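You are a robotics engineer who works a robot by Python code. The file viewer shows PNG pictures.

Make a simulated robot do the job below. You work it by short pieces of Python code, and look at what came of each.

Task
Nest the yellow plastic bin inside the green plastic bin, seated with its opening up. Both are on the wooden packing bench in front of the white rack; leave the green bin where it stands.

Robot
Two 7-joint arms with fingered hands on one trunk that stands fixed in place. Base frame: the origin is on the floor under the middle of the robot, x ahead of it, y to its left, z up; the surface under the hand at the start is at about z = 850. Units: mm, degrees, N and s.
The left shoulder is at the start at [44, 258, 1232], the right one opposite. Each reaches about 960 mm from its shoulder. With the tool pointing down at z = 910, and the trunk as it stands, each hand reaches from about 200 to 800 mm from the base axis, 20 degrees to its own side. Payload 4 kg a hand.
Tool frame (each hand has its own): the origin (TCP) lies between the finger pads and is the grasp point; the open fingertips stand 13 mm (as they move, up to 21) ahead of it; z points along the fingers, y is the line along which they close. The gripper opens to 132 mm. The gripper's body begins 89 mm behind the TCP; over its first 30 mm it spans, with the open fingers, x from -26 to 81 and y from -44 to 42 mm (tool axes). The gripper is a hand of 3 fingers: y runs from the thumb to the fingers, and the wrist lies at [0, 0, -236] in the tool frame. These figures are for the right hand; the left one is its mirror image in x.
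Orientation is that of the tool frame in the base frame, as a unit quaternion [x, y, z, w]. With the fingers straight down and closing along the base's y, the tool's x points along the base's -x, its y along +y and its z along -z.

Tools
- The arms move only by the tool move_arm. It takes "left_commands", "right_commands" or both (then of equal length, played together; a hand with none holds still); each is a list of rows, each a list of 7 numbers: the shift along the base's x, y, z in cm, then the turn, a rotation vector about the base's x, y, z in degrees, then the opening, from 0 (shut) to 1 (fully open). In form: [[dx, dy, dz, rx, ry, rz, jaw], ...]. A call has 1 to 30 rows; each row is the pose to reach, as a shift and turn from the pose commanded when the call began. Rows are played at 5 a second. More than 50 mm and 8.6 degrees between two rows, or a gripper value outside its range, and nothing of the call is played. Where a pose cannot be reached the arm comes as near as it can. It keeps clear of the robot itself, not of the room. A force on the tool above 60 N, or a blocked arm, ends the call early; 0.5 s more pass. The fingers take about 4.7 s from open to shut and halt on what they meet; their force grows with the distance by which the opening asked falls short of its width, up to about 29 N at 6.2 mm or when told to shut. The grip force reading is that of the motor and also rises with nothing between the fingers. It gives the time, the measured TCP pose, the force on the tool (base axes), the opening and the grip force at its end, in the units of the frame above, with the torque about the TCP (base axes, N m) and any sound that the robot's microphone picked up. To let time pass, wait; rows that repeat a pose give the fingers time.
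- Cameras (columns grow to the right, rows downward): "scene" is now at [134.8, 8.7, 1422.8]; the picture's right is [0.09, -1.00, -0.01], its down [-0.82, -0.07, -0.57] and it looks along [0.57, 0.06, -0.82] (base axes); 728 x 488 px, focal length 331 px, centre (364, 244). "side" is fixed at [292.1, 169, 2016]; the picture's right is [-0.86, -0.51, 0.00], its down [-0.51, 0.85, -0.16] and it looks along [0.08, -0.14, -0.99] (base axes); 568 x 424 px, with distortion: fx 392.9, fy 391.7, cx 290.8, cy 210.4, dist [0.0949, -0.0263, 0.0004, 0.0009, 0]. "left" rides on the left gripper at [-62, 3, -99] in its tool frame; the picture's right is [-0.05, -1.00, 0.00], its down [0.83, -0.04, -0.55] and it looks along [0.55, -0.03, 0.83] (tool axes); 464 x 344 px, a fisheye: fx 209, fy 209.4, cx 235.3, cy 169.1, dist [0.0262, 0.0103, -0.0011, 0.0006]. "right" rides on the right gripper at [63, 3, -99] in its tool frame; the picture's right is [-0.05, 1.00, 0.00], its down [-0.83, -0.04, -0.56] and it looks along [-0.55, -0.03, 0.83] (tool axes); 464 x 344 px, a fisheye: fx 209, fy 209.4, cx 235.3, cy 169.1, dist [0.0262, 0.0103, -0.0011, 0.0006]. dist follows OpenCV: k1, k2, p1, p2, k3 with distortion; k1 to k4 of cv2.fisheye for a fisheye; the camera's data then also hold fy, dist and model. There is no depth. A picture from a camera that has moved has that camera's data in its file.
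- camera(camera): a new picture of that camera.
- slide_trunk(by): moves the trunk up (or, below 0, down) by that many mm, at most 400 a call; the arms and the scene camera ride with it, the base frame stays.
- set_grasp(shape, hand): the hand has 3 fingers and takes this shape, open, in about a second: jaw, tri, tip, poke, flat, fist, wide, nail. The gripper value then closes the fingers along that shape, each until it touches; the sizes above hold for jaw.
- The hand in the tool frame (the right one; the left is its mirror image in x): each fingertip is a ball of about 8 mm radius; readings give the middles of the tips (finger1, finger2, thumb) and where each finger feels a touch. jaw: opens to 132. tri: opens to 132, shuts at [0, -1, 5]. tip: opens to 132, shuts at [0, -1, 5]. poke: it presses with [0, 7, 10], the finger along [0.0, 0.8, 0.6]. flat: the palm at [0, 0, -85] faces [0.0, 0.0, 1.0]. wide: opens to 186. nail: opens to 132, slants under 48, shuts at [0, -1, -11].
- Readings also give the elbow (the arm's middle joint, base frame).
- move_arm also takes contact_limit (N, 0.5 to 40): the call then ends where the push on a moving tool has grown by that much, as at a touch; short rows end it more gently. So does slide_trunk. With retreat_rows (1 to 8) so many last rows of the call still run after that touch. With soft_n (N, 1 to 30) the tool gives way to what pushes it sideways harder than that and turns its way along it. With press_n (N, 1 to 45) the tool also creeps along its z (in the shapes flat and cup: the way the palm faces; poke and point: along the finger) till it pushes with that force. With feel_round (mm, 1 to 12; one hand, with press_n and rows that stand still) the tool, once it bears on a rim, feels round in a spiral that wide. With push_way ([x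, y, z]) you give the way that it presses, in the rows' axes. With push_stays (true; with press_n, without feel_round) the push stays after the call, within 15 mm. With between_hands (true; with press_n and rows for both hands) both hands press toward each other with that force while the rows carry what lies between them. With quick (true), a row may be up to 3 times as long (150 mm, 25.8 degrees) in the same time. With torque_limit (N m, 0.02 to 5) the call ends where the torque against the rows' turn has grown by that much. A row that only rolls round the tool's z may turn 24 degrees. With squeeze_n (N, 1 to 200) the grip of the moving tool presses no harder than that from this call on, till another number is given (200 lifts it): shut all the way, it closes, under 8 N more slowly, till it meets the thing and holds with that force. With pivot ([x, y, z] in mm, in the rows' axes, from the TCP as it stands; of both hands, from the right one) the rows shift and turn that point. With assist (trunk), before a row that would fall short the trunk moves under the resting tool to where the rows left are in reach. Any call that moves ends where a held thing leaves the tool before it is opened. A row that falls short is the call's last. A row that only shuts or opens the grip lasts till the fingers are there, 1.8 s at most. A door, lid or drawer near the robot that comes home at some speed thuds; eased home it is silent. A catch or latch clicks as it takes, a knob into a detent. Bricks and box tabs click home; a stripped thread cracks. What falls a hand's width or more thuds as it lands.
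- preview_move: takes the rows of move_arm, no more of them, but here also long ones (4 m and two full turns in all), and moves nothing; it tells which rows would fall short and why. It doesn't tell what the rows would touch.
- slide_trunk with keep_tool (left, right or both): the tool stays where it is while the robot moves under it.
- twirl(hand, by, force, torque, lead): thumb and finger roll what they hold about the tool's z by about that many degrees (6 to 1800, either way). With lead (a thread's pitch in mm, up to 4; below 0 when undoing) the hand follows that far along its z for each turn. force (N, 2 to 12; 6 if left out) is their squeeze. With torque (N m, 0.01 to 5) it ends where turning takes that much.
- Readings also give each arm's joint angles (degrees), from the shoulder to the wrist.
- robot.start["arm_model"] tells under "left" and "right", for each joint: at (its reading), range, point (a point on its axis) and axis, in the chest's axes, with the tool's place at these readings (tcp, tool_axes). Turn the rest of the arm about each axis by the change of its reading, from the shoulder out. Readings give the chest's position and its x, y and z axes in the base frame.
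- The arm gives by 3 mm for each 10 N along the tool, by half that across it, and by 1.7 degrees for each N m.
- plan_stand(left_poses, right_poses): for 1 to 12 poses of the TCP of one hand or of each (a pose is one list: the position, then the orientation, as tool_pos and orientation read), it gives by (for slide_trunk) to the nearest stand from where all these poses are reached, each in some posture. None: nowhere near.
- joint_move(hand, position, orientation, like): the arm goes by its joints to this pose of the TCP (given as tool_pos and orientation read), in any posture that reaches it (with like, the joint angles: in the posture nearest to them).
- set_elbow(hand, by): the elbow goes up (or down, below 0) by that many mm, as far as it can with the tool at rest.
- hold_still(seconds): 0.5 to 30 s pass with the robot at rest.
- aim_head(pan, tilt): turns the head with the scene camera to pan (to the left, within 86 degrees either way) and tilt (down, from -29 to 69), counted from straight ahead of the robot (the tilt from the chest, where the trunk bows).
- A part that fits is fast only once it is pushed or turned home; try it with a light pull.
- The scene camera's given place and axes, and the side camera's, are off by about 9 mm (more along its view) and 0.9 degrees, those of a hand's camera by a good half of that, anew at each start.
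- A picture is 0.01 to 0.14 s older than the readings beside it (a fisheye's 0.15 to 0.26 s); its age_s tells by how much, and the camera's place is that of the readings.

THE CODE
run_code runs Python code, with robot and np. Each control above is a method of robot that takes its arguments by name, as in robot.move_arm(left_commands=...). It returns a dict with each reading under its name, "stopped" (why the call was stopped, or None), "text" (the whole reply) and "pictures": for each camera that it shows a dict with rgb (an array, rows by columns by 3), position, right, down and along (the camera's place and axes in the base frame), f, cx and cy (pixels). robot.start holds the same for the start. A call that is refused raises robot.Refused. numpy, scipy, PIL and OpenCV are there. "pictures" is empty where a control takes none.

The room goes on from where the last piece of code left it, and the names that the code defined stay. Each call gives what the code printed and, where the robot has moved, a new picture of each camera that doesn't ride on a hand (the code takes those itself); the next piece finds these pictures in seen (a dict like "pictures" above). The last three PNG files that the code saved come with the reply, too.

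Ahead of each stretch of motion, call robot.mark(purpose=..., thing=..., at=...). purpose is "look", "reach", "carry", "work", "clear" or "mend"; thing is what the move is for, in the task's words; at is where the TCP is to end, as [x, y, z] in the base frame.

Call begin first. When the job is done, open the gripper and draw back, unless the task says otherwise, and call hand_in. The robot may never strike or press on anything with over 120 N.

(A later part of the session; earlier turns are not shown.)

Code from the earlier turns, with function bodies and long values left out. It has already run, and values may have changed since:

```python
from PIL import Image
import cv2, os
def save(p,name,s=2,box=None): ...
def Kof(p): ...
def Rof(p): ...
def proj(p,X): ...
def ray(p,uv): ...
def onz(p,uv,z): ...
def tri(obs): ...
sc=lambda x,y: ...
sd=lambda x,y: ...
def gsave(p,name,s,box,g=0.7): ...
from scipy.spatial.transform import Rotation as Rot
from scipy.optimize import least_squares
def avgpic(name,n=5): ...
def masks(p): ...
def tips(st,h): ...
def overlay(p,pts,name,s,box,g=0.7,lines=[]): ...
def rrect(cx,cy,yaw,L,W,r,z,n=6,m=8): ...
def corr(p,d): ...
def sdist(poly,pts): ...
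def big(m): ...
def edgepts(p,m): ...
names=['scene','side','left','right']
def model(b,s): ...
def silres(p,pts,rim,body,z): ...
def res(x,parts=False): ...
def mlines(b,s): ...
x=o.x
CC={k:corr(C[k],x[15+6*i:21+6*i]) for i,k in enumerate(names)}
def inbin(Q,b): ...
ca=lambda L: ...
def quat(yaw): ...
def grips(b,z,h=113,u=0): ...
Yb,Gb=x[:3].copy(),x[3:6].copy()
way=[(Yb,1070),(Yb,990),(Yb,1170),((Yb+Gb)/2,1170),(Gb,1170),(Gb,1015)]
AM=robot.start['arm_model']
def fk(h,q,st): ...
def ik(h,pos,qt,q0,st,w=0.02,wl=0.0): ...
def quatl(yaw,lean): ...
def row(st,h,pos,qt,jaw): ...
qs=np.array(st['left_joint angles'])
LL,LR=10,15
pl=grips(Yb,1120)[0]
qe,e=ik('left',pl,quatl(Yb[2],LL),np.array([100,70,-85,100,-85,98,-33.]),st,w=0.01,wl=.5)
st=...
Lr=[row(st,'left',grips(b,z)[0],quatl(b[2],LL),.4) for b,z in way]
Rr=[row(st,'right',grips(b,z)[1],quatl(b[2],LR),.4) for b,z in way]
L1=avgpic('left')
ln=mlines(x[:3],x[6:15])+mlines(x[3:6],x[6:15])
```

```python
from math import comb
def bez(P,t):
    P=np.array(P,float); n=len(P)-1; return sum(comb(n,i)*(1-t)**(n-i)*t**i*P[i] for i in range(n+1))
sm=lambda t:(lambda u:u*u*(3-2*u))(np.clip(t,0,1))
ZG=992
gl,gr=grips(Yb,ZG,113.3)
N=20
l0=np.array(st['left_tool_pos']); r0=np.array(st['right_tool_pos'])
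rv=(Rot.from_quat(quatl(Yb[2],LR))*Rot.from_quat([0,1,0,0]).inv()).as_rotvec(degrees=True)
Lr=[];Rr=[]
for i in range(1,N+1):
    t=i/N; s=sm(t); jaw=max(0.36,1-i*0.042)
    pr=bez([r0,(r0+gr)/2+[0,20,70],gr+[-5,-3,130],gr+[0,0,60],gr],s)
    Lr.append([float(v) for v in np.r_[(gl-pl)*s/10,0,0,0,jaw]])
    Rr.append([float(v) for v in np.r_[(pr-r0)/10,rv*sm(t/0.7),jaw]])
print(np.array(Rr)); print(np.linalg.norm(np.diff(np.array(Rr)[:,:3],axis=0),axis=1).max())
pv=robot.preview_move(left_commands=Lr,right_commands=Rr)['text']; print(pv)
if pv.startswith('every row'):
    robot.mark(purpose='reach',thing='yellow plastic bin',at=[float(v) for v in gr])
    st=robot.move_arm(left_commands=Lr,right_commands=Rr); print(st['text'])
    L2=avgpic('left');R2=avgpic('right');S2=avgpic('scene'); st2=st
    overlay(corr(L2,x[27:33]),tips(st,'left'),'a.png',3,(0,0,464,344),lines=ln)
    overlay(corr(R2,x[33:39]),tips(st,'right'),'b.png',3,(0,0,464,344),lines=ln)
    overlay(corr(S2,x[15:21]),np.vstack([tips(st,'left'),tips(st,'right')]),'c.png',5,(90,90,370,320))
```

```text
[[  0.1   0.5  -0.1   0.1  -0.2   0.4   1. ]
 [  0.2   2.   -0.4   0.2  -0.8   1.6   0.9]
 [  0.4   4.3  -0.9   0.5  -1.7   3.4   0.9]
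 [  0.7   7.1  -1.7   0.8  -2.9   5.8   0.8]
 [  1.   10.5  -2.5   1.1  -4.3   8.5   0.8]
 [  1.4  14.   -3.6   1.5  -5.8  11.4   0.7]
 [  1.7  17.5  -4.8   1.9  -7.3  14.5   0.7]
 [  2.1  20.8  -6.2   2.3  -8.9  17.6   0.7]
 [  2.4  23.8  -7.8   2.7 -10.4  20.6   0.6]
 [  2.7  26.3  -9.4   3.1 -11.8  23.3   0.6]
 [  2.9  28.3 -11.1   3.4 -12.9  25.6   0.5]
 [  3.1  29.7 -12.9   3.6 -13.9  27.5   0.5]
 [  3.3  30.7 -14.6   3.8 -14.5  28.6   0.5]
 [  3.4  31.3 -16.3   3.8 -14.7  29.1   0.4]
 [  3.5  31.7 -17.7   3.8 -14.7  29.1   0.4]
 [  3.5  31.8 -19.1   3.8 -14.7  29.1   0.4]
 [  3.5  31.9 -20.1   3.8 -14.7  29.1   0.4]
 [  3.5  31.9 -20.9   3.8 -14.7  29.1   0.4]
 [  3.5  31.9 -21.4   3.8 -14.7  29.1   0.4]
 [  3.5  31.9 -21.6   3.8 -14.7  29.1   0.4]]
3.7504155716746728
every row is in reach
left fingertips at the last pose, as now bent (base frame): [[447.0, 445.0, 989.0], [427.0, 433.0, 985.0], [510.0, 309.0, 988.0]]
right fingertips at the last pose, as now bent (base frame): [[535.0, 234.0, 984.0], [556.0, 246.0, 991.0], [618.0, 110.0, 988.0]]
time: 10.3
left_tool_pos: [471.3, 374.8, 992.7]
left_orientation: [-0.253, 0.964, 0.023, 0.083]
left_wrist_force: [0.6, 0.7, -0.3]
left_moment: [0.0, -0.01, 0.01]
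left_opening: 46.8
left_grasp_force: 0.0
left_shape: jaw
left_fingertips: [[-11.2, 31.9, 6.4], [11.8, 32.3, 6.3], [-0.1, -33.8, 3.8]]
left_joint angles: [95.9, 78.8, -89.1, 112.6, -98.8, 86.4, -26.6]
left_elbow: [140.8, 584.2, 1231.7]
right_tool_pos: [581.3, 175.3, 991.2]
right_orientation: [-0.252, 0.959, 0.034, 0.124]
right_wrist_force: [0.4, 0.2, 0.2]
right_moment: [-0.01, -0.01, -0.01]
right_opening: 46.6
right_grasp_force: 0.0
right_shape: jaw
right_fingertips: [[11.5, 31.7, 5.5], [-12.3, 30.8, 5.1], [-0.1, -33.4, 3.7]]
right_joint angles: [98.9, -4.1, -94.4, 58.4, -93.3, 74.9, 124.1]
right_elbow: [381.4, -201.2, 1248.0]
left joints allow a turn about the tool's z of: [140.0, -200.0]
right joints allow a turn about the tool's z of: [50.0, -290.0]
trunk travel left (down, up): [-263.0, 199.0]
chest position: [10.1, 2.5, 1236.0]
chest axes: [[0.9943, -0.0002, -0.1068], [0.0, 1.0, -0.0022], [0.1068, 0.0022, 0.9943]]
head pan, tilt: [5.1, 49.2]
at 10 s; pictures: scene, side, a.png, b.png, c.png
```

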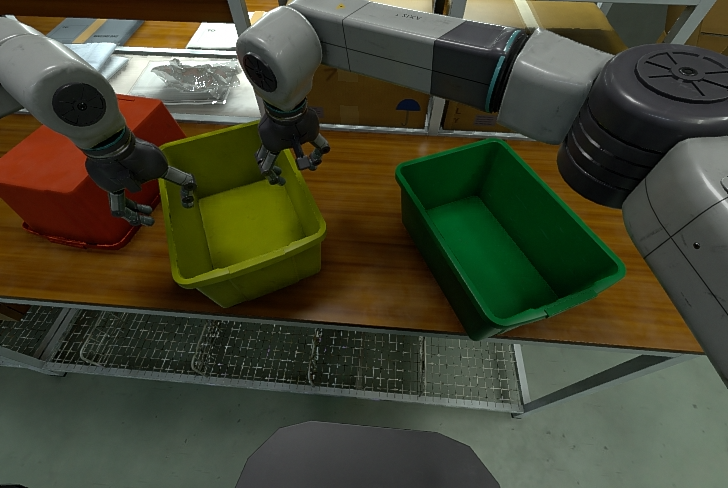

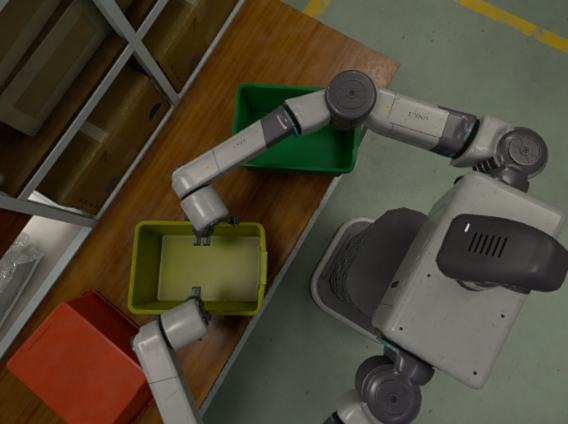

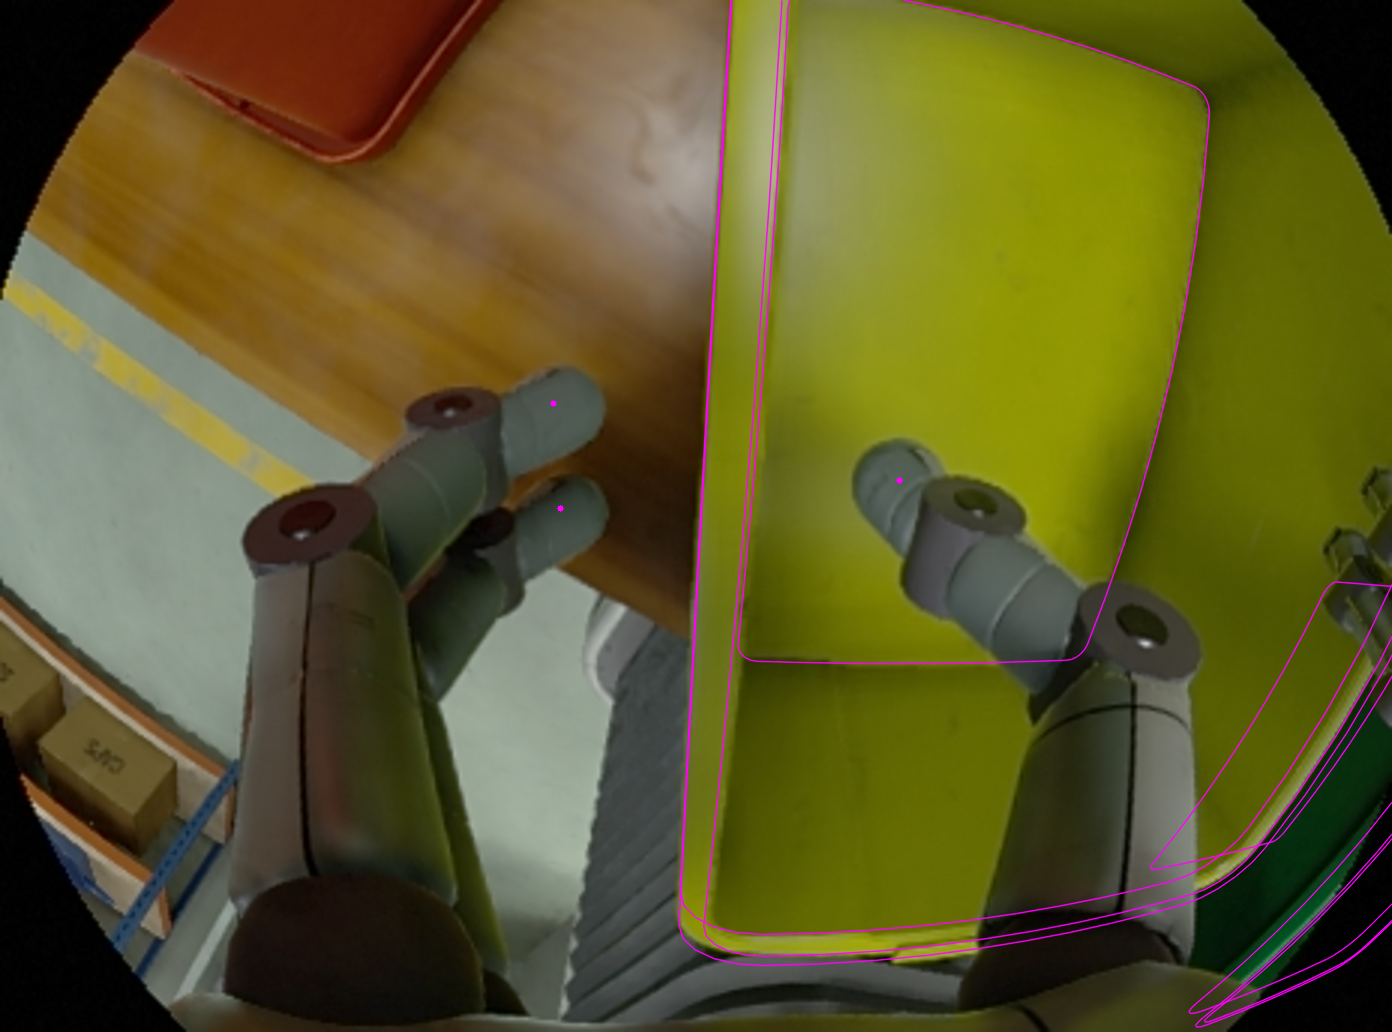

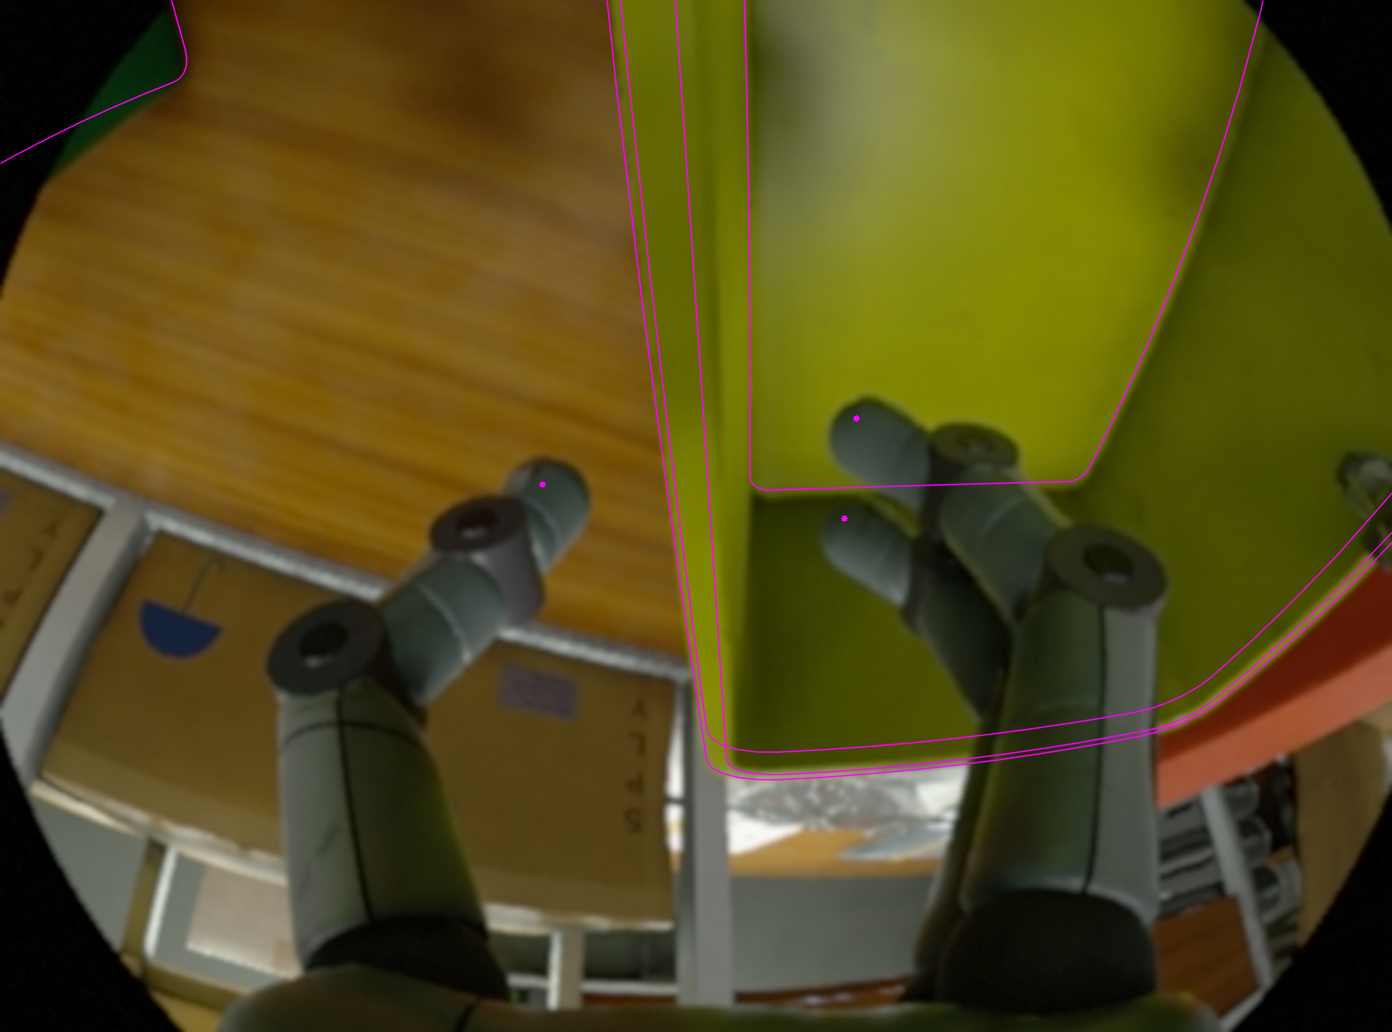

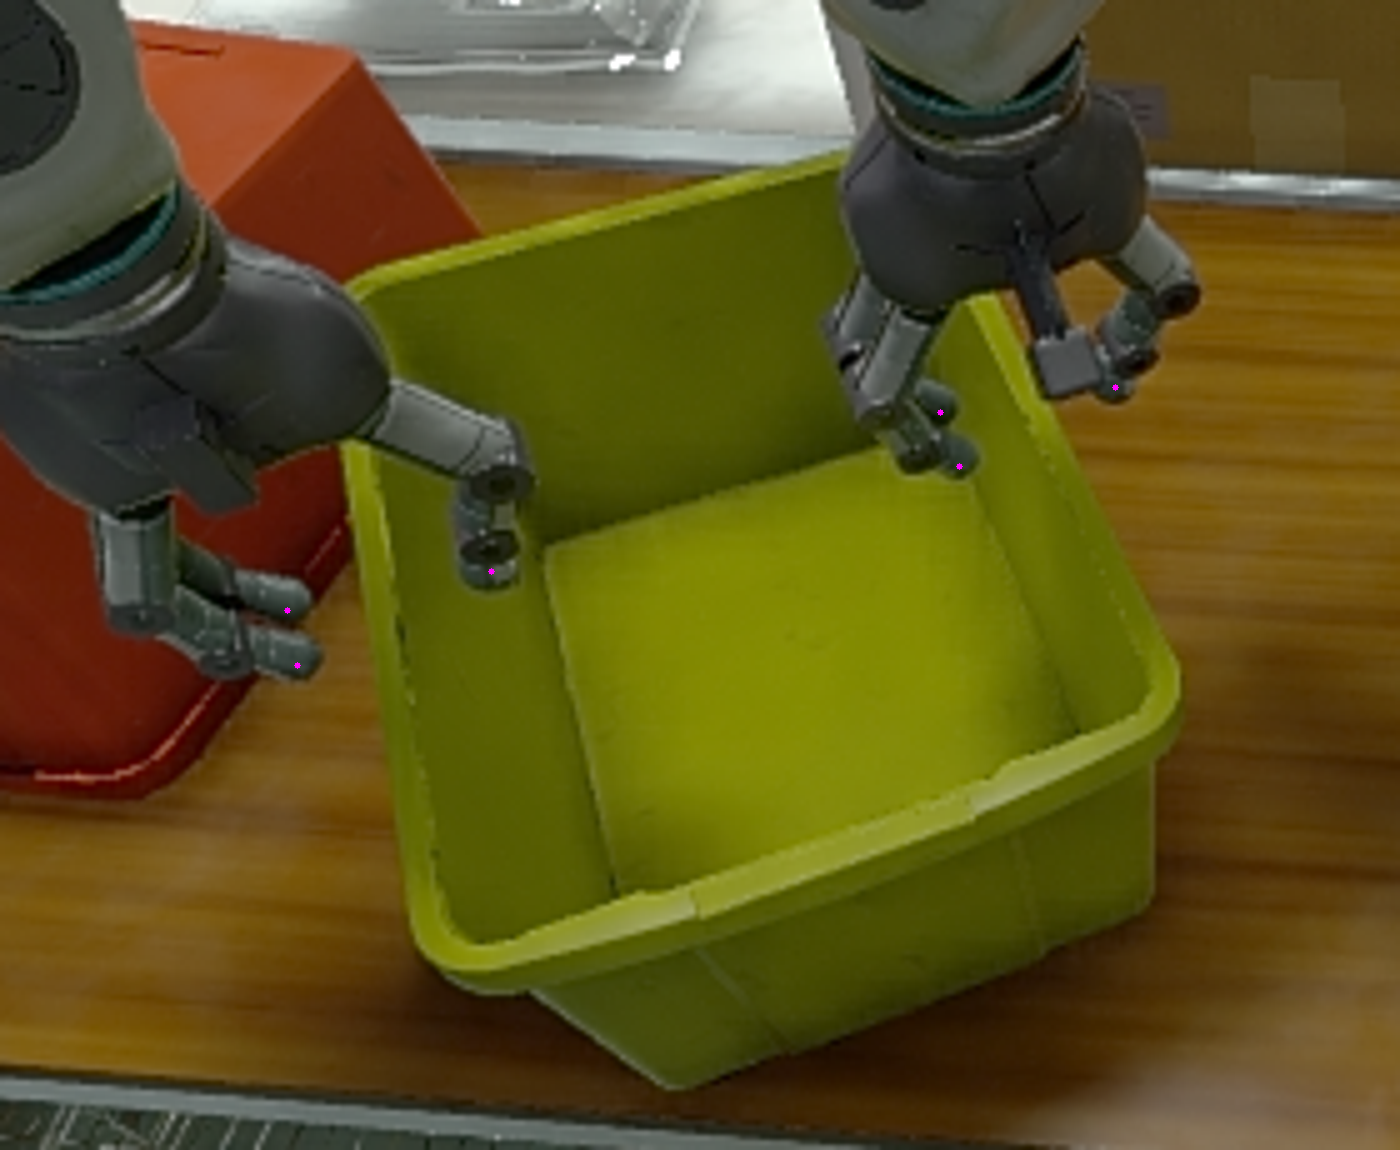

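```python
a=np.radians(Yb[2]); nY=np.array([-np.sin(a),np.cos(a),0]); tY=np.array([np.cos(a),np.sin(a),0])
d=-1.2*nY
Lr=[[0,0,0,0,0,0,float(j)] for j in np.linspace(0.32,0,9)]+[[0,0,0,0,0,0,0]]
Rr=[[float(d[0]/10),float(d[1]/10),0,0,0,0,r[6]] for r in Lr]
robot.mark(purpose='reach',thing='yellow plastic bin',at=[float(v) for v in gr+d])
st=robot.move_arm(left_commands=Lr,right_commands=Rr); print(st['text'])
cl,cr=gl.copy(),gr+d
L3=avgpic('left',3);R3=avgpic('right',3);S3=avgpic('scene',3); st3=st
overlay(corr(L3,x[27:33]),tips(st,'left'),'a.png',2.5,(0,0,464,344),lines=ln)
overlay(corr(R3,x[33:39]),tips(st,'right'),'b.png',2.5,(0,0,464,344),lines=ln)
overlay(corr(S3,x[15:21]),[],'c.png',4,(90,90,370,320));
```

```text
time: 13.6
left_tool_pos: [472.4, 372.8, 991.6]
left_orientation: [-0.253, 0.964, 0.023, 0.083]
left_wrist_force: [1.1, -0.2, 0.7]
left_mean force: [0.22, -0.24, 0.02]
left_moment: [-0.02, 0.02, 0.0]
left_opening: 15.0
left_grasp_force: 29.2
left_shape: jaw
left_fingertips: [[-12.1, 11.9, 3.4], [11.7, 12.0, 2.8], [-0.1, -11.0, 2.2]]
left_touch: [[-12.7, 6.9, 3.4], [11.6, 7.2, 3.4], [-0.1, -5.4, 2.6]]
left_joint angles: [95.9, 78.8, -89.1, 112.6, -98.8, 86.4, -26.5]
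left_elbow: [140.8, 584.2, 1231.7]
right_tool_pos: [581.8, 174.8, 991.1]
right_orientation: [-0.253, 0.959, 0.035, 0.123]
right_wrist_force: [-1.2, 1.1, 0.0]
right_mean force: [-0.2, 0.16, -0.07]
right_moment: [0.03, 0.07, 0.02]
right_opening: 13.6
right_grasp_force: 29.4
right_shape: jaw
right_fingertips: [[12.1, 12.8, 3.8], [-11.6, 12.3, 4.2], [-0.4, -11.1, 2.4]]
right_touch: [[12.4, 7.0, 3.8], [-11.3, 6.8, 3.5], [0.1, -5.2, 1.7]]
right_joint angles: [98.8, -3.9, -94.4, 58.5, -93.2, 74.9, 124.0]
right_elbow: [382.3, -204.3, 1246.9]
left joints allow a turn about the tool's z of: [140.0, -200.0]
right joints allow a turn about the tool's z of: [50.0, -290.0]
trunk travel left (down, up): [-263.0, 199.0]
chest position: [10.4, 2.7, 1236.0]
chest axes: [[0.9943, -0.0003, -0.1071], [0.0, 1.0, -0.0024], [0.1071, 0.0024, 0.9942]]
head pan, tilt: [5.1, 49.2]
at 14 s; pictures: scene, side, a.png, b.png, c.png
```

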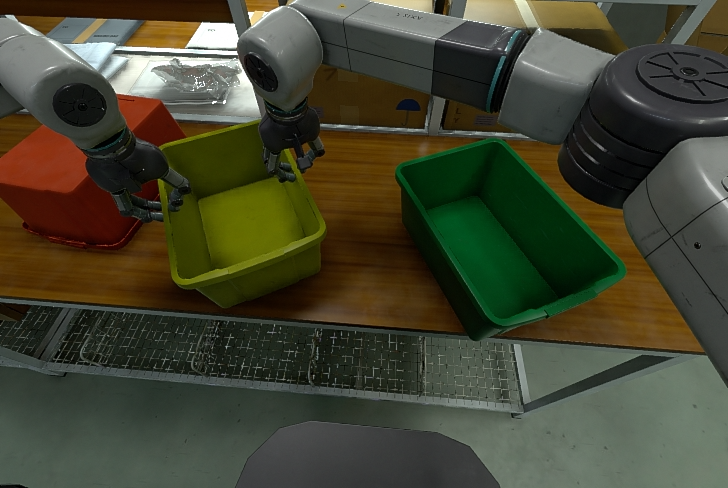

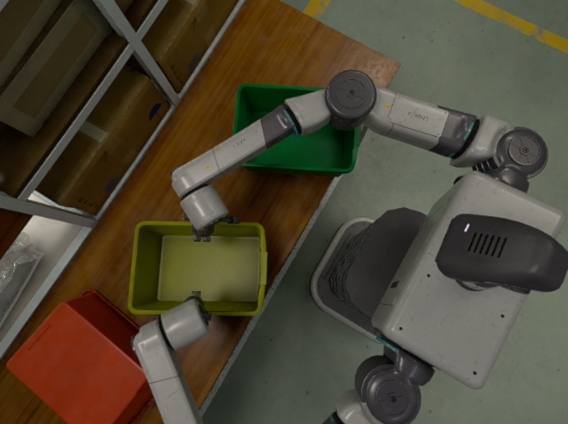

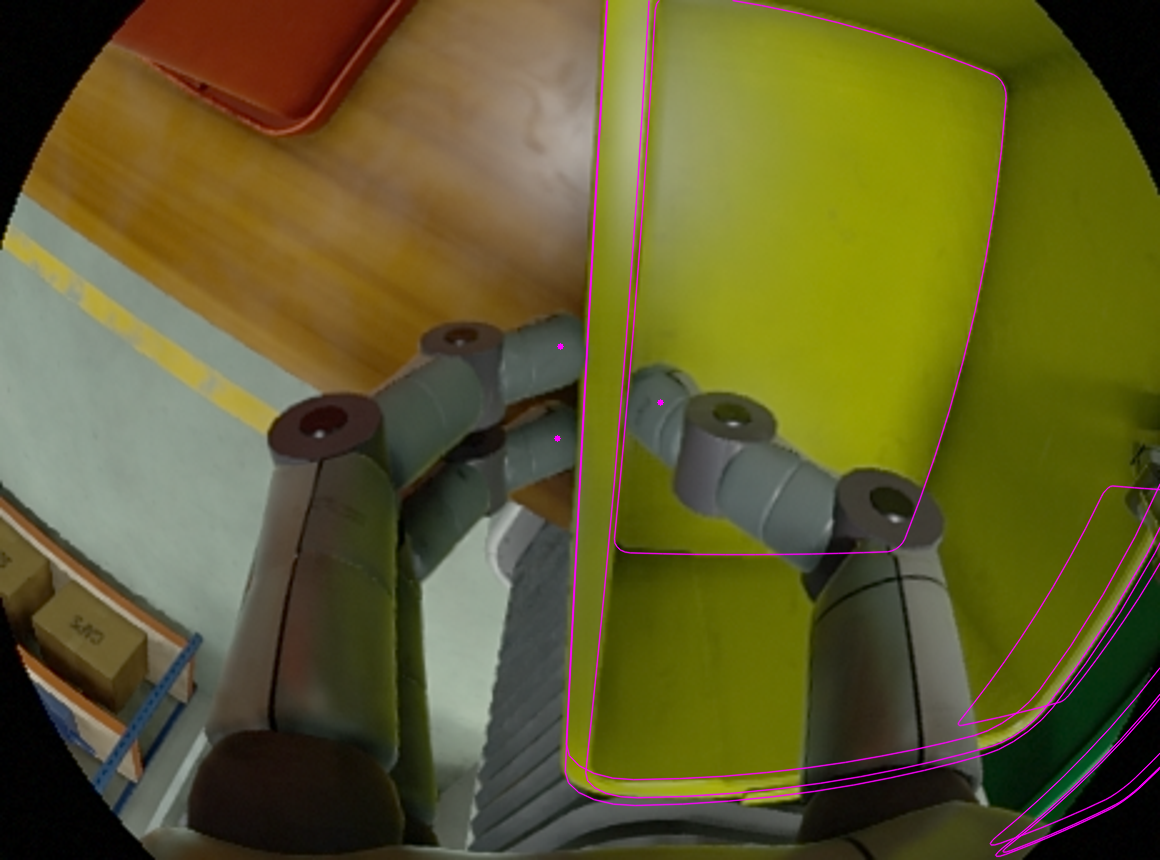

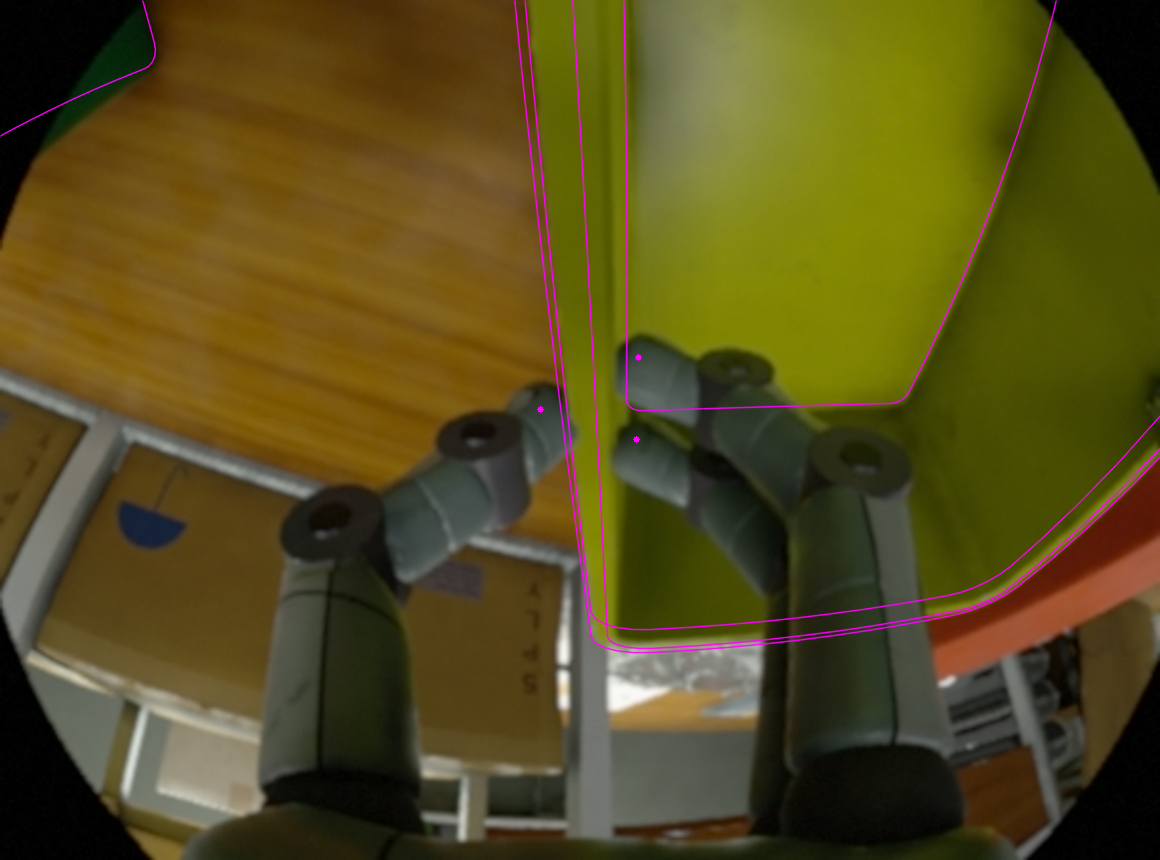

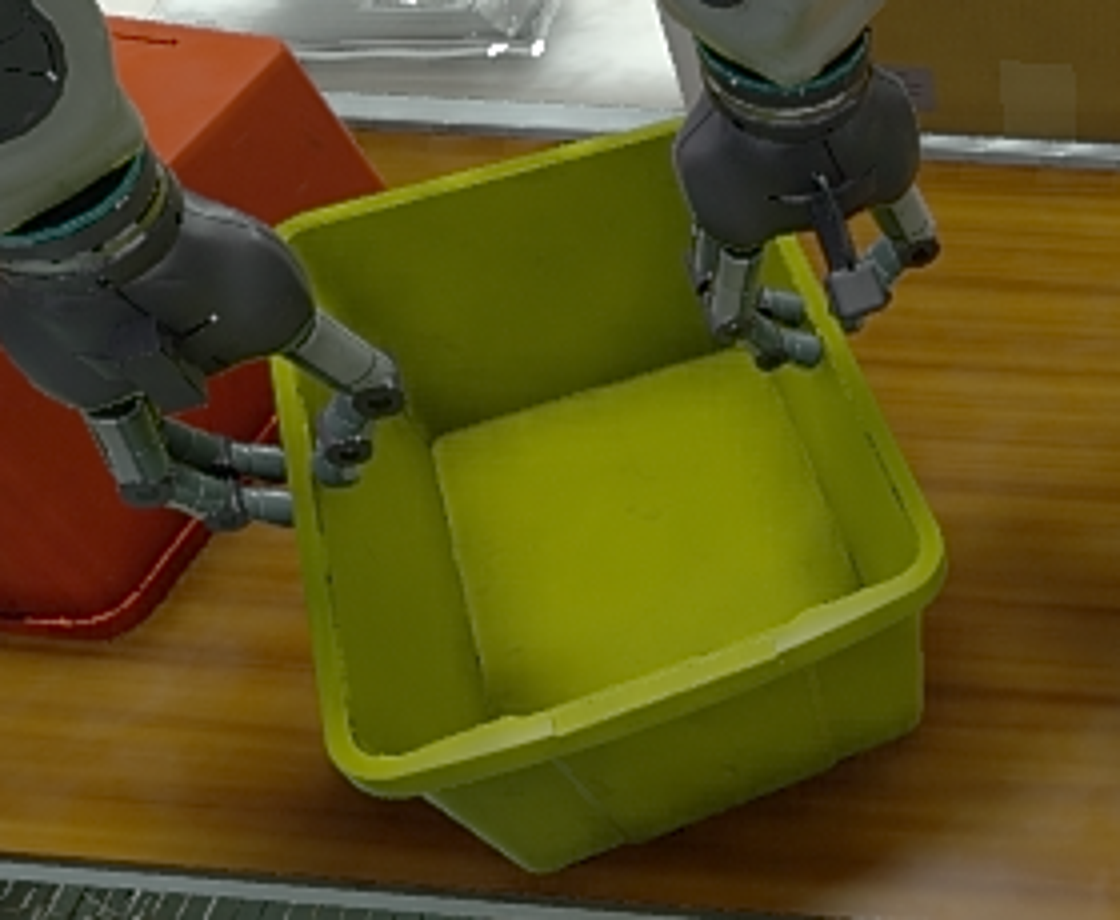

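```python
# carried pose: [x,y,lift,yaw] of the yellow bin
B0=np.array([Yb[0],Yb[1],0,Yb[2]]); Bc=B0.copy()
def hands(B):
    R=Rot.from_euler('z',B[3]-B0[3],degrees=True); c0=np.array([B0[0],B0[1],0]); c=np.array(B[:3])
    return c+R.apply(cl-c0),c+R.apply(cr-c0)
def birows(path,Bc,jaw=0):
    h0=hands(Bc); out=([],[])
    for B in path:
        h=hands(B)
        for i in range(2): out[i].append([float(v) for v in np.r_[(h[i]-h0[i])/10,0,0,B[3]-Bc[3],jaw]])
    return out
BG=np.array([Gb[0],Gb[1],0,Gb[2]])
up=np.array([0,0,1.,0])
B1=B0+(BG-B0)*0.17+178*up
path=[bez([B0,B0+70*up,B0+(BG-B0)*0.03+150*up,B1],sm(i/13)) for i in range(1,14)]
Lr,Rr=birows(path,Bc)
pv=robot.preview_move(left_commands=Lr,right_commands=Rr)['text']; print(pv)
def brief(st):
    print('\n'.join(l for l in st['text'].split('\n') if not any(w in l for w in ['shape','elbow','chest','head pan','trunk travel','joints allow'])))
def show(B,s=2.5):
    sy=x[6:15].copy(); sy[3]+=B[2]; sy[8]+=B[2]
    l=mlines([B[0],B[1],B[3]],sy)+mlines(x[3:6],x[6:15])[:1]
    P={k:corr(avgpic(k,3),x[15+6*i:21+6*i]) for i,k in enumerate(names)}
    Image.fromarray(np.hstack([overlay(P[k],[],None,2,(0,0,464,344),lines=l) for k in ['left','right']])).save('a.png')
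    overlay(P['scene'],[],'b.png',2.2,(0,0,728,400),lines=l)
    overlay(P['side'],[],'c.png',4,(110,20,400,310),lines=l)
    return P
if pv.startswith('every row'):
    robot.mark(purpose='carry',thing='yellow plastic bin',at=[float(v) for v in hands(BG+25*up)[1]])
    st=robot.move_arm(left_commands=Lr,right_commands=Rr); brief(st); Bc=B1.copy()
    P4=show(Bc)
```

```text
every row is in reach
left fingertips at the last pose, as now bent (base frame): [[474.0, 313.0, 1169.0], [453.0, 302.0, 1165.0], [475.0, 287.0, 1168.0]]
right fingertips at the last pose, as now bent (base frame): [[560.0, 102.0, 1163.0], [581.0, 112.0, 1170.0], [582.0, 86.0, 1168.0]]
time: 14.8
left_tool_pos: [472.1, 371.3, 1040.6]
left_orientation: [-0.253, 0.964, 0.023, 0.083]
left_wrist_force: [-0.9, -0.6, -0.2]
left_moment: [0.0, -0.02, -0.01]
left_opening: 1.2
left_grasp_force: 0.2
left_fingertips: [[-11.9, 7.8, 5.5], [11.2, 8.8, 4.9], [0.0, -7.6, 2.9]]
left_joint angles: [98.9, 78.1, -85.2, 112.1, -95.6, 92.4, -27.2]
right_tool_pos: [581.0, 171.8, 1042.5]
right_orientation: [-0.251, 0.959, 0.035, 0.123]
right_wrist_force: [-0.2, 0.6, -0.3]
right_moment: [-0.02, 0.01, 0.01]
right_opening: 4.8
right_grasp_force: 0.2
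right_fingertips: [[11.5, 6.9, 3.8], [-12.0, 7.2, 3.3], [0.4, -5.5, 1.2]]
right_joint angles: [102.5, -3.2, -91.9, 59.1, -91.2, 78.7, 123.5]
stopped in row 5 (left hand): the held thing left the tool; the commanded pose is now the measured one
at 15 s; pictures: scene, side, a.png, b.png, c.png
```

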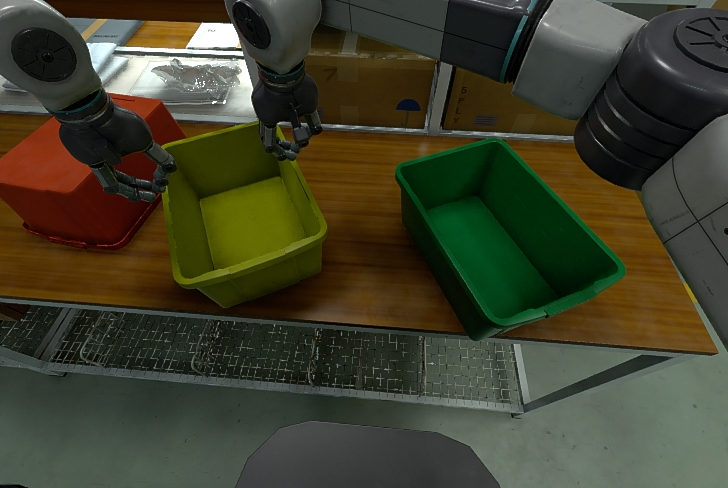

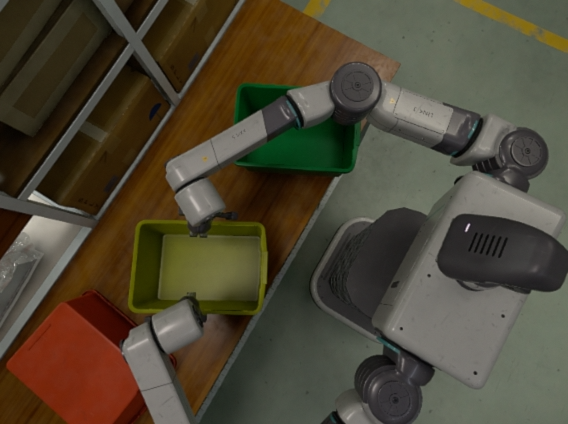

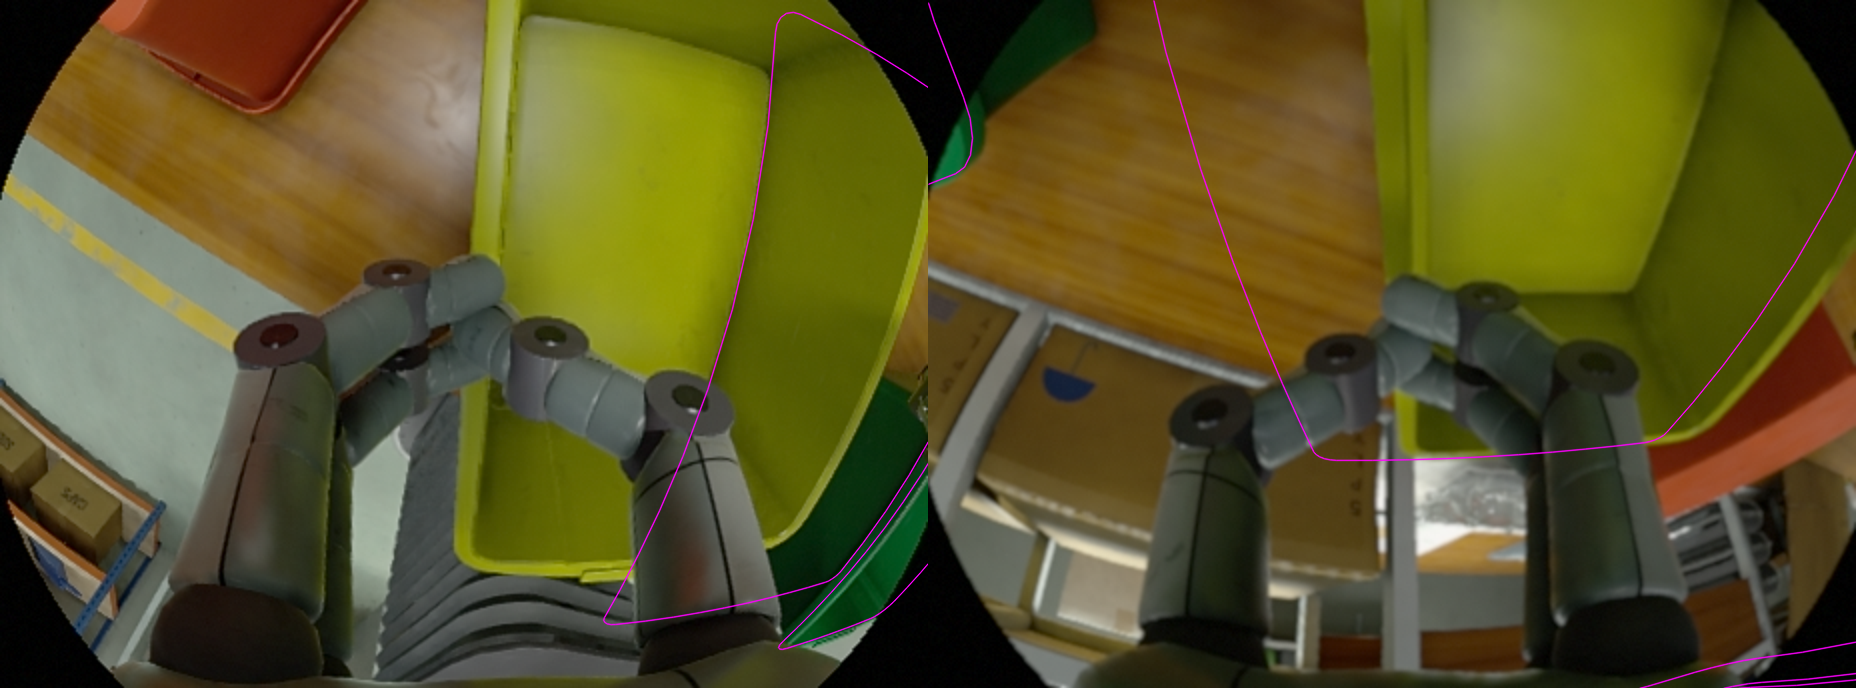

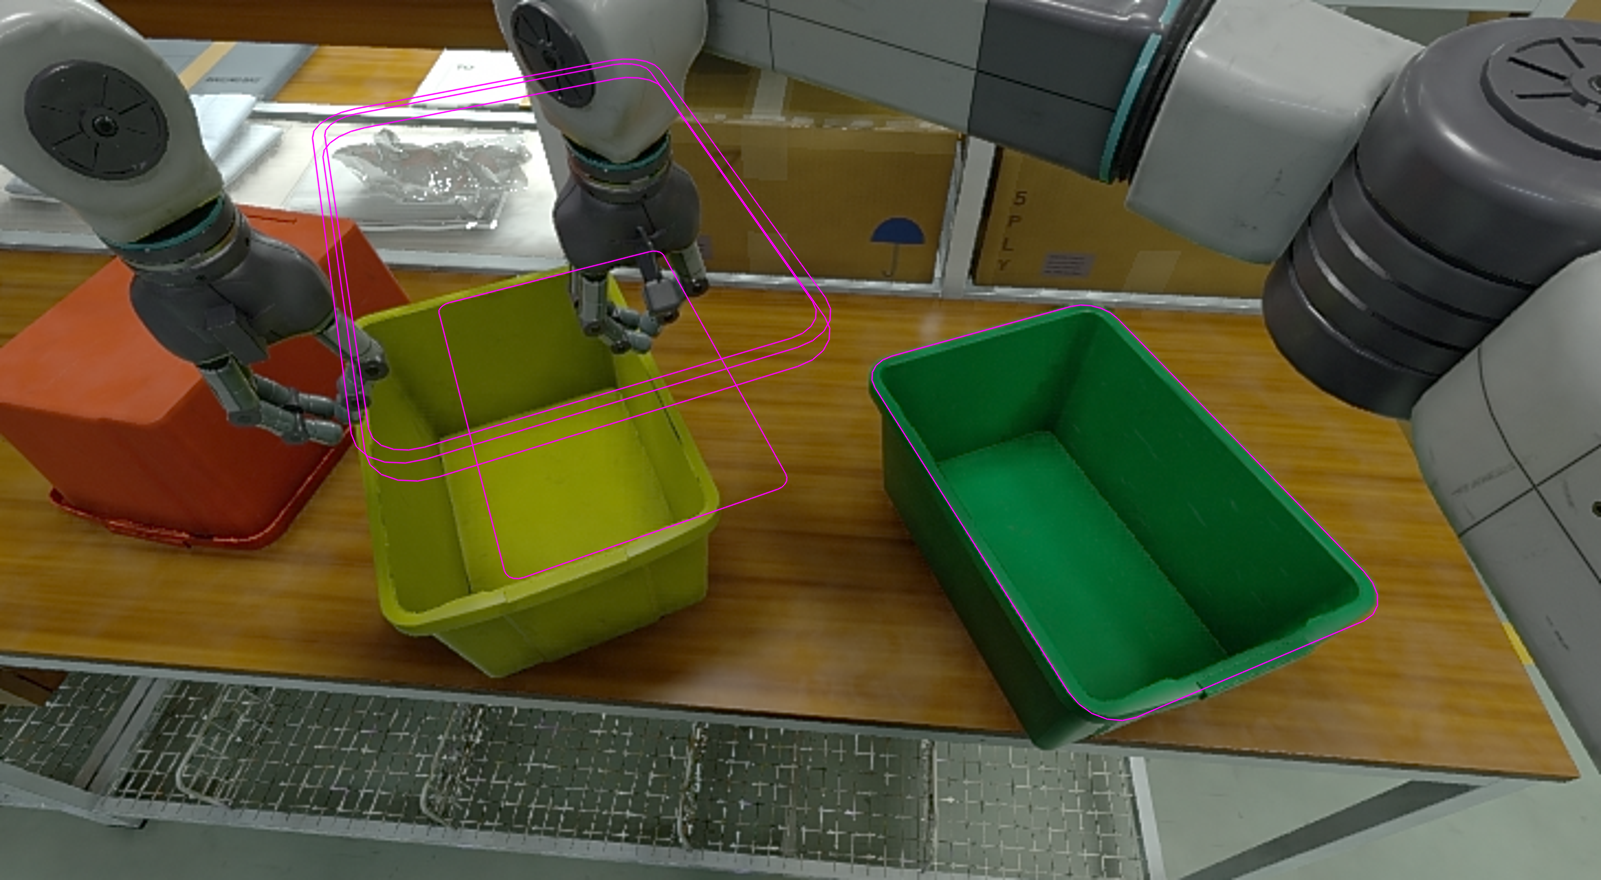

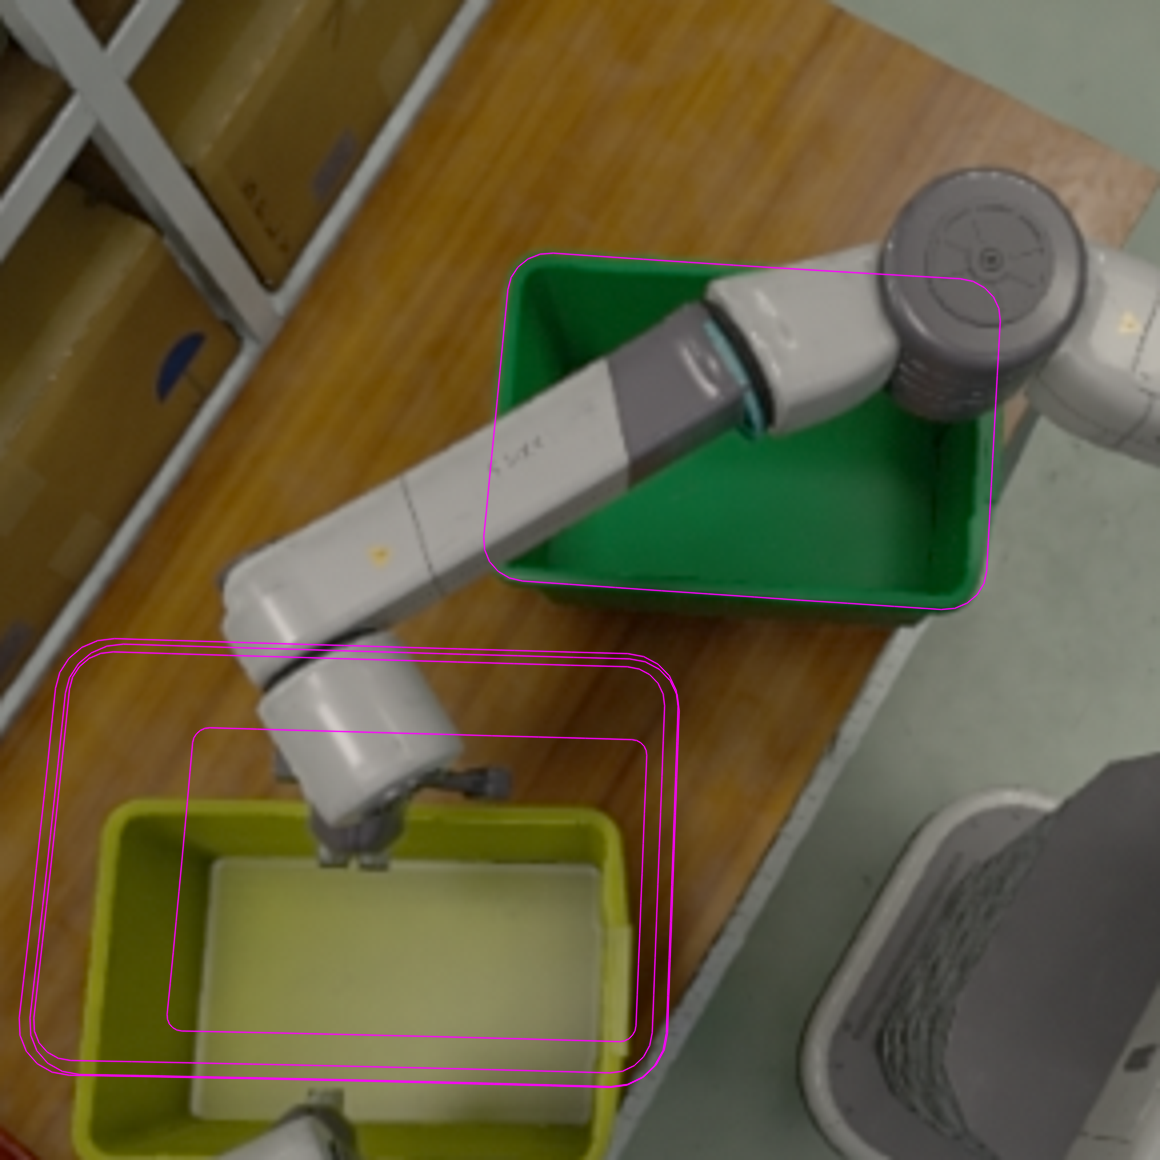

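```python
print([k for k in st.keys() if 'sound' in k])
def rectify(p,b,kind,off,rng,zr=(950,1015),s=5):
    a=np.radians(b[2]); t=np.array([np.cos(a),np.sin(a),0]); n=np.array([-np.sin(a),np.cos(a),0])
    U,Z=np.meshgrid(np.arange(rng[0],rng[1],1/s),np.arange(zr[1],zr[0],-1/s))
    e1,e2=(n,t) if kind=='end' else (t,n)
    X=np.array([b[0],b[1],0])+U[...,None]*e1+off*e2+Z[...,None]*[0,0,1]
    uv=proj(p,X.reshape(-1,3)).reshape(*U.shape,2).astype(np.float32)
    im=cv2.remap(np.array(p['rgb'],np.float32),uv[...,0],uv[...,1],cv2.INTER_CUBIC).clip(0,255)
    im=(255*(im/np.percentile(im,99.5)).clip(0,1)**0.75).astype(np.uint8)
    for z in range(zr[0]+10,zr[1],10):
        y=int((zr[1]-z)*s)
        for x0 in range(0,im.shape[1],200): cv2.line(im,(x0,y),(x0+15,y),(255,0,255),1)
        cv2.putText(im,str(z),(18,y+4),0,.45,(255,255,255),1)
    return im
Image.fromarray(np.vstack([rectify(CC['scene'],Yb,'end',-171,(-130,130)),rectify(CC['right'],Yb,'side',-118.6,(-130,130)),rectify(CC['left'],Gb,'side',118.6,(-130,130)),rectify(corr(L1,x[27:33]),Gb,'side',118.6,(-80,180))])).save('a.png')
overlay(L2,[],'b.png',8,(30,0,190,75),g=0.9)
Image.fromarray(np.hstack([overlay(CC['scene'],[],None,7,(10,190,150,260),g=.7),overlay(corr(R3,x[33:39]),[],None,7,(414,135,464,205),g=.7),overlay(corr(L3,x[27:33]),[],None,7,(414,165,464,235),g=.7)])).save('c.png')
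```

```text
[]
at 15 s; pictures: a.png, b.png, c.png
```

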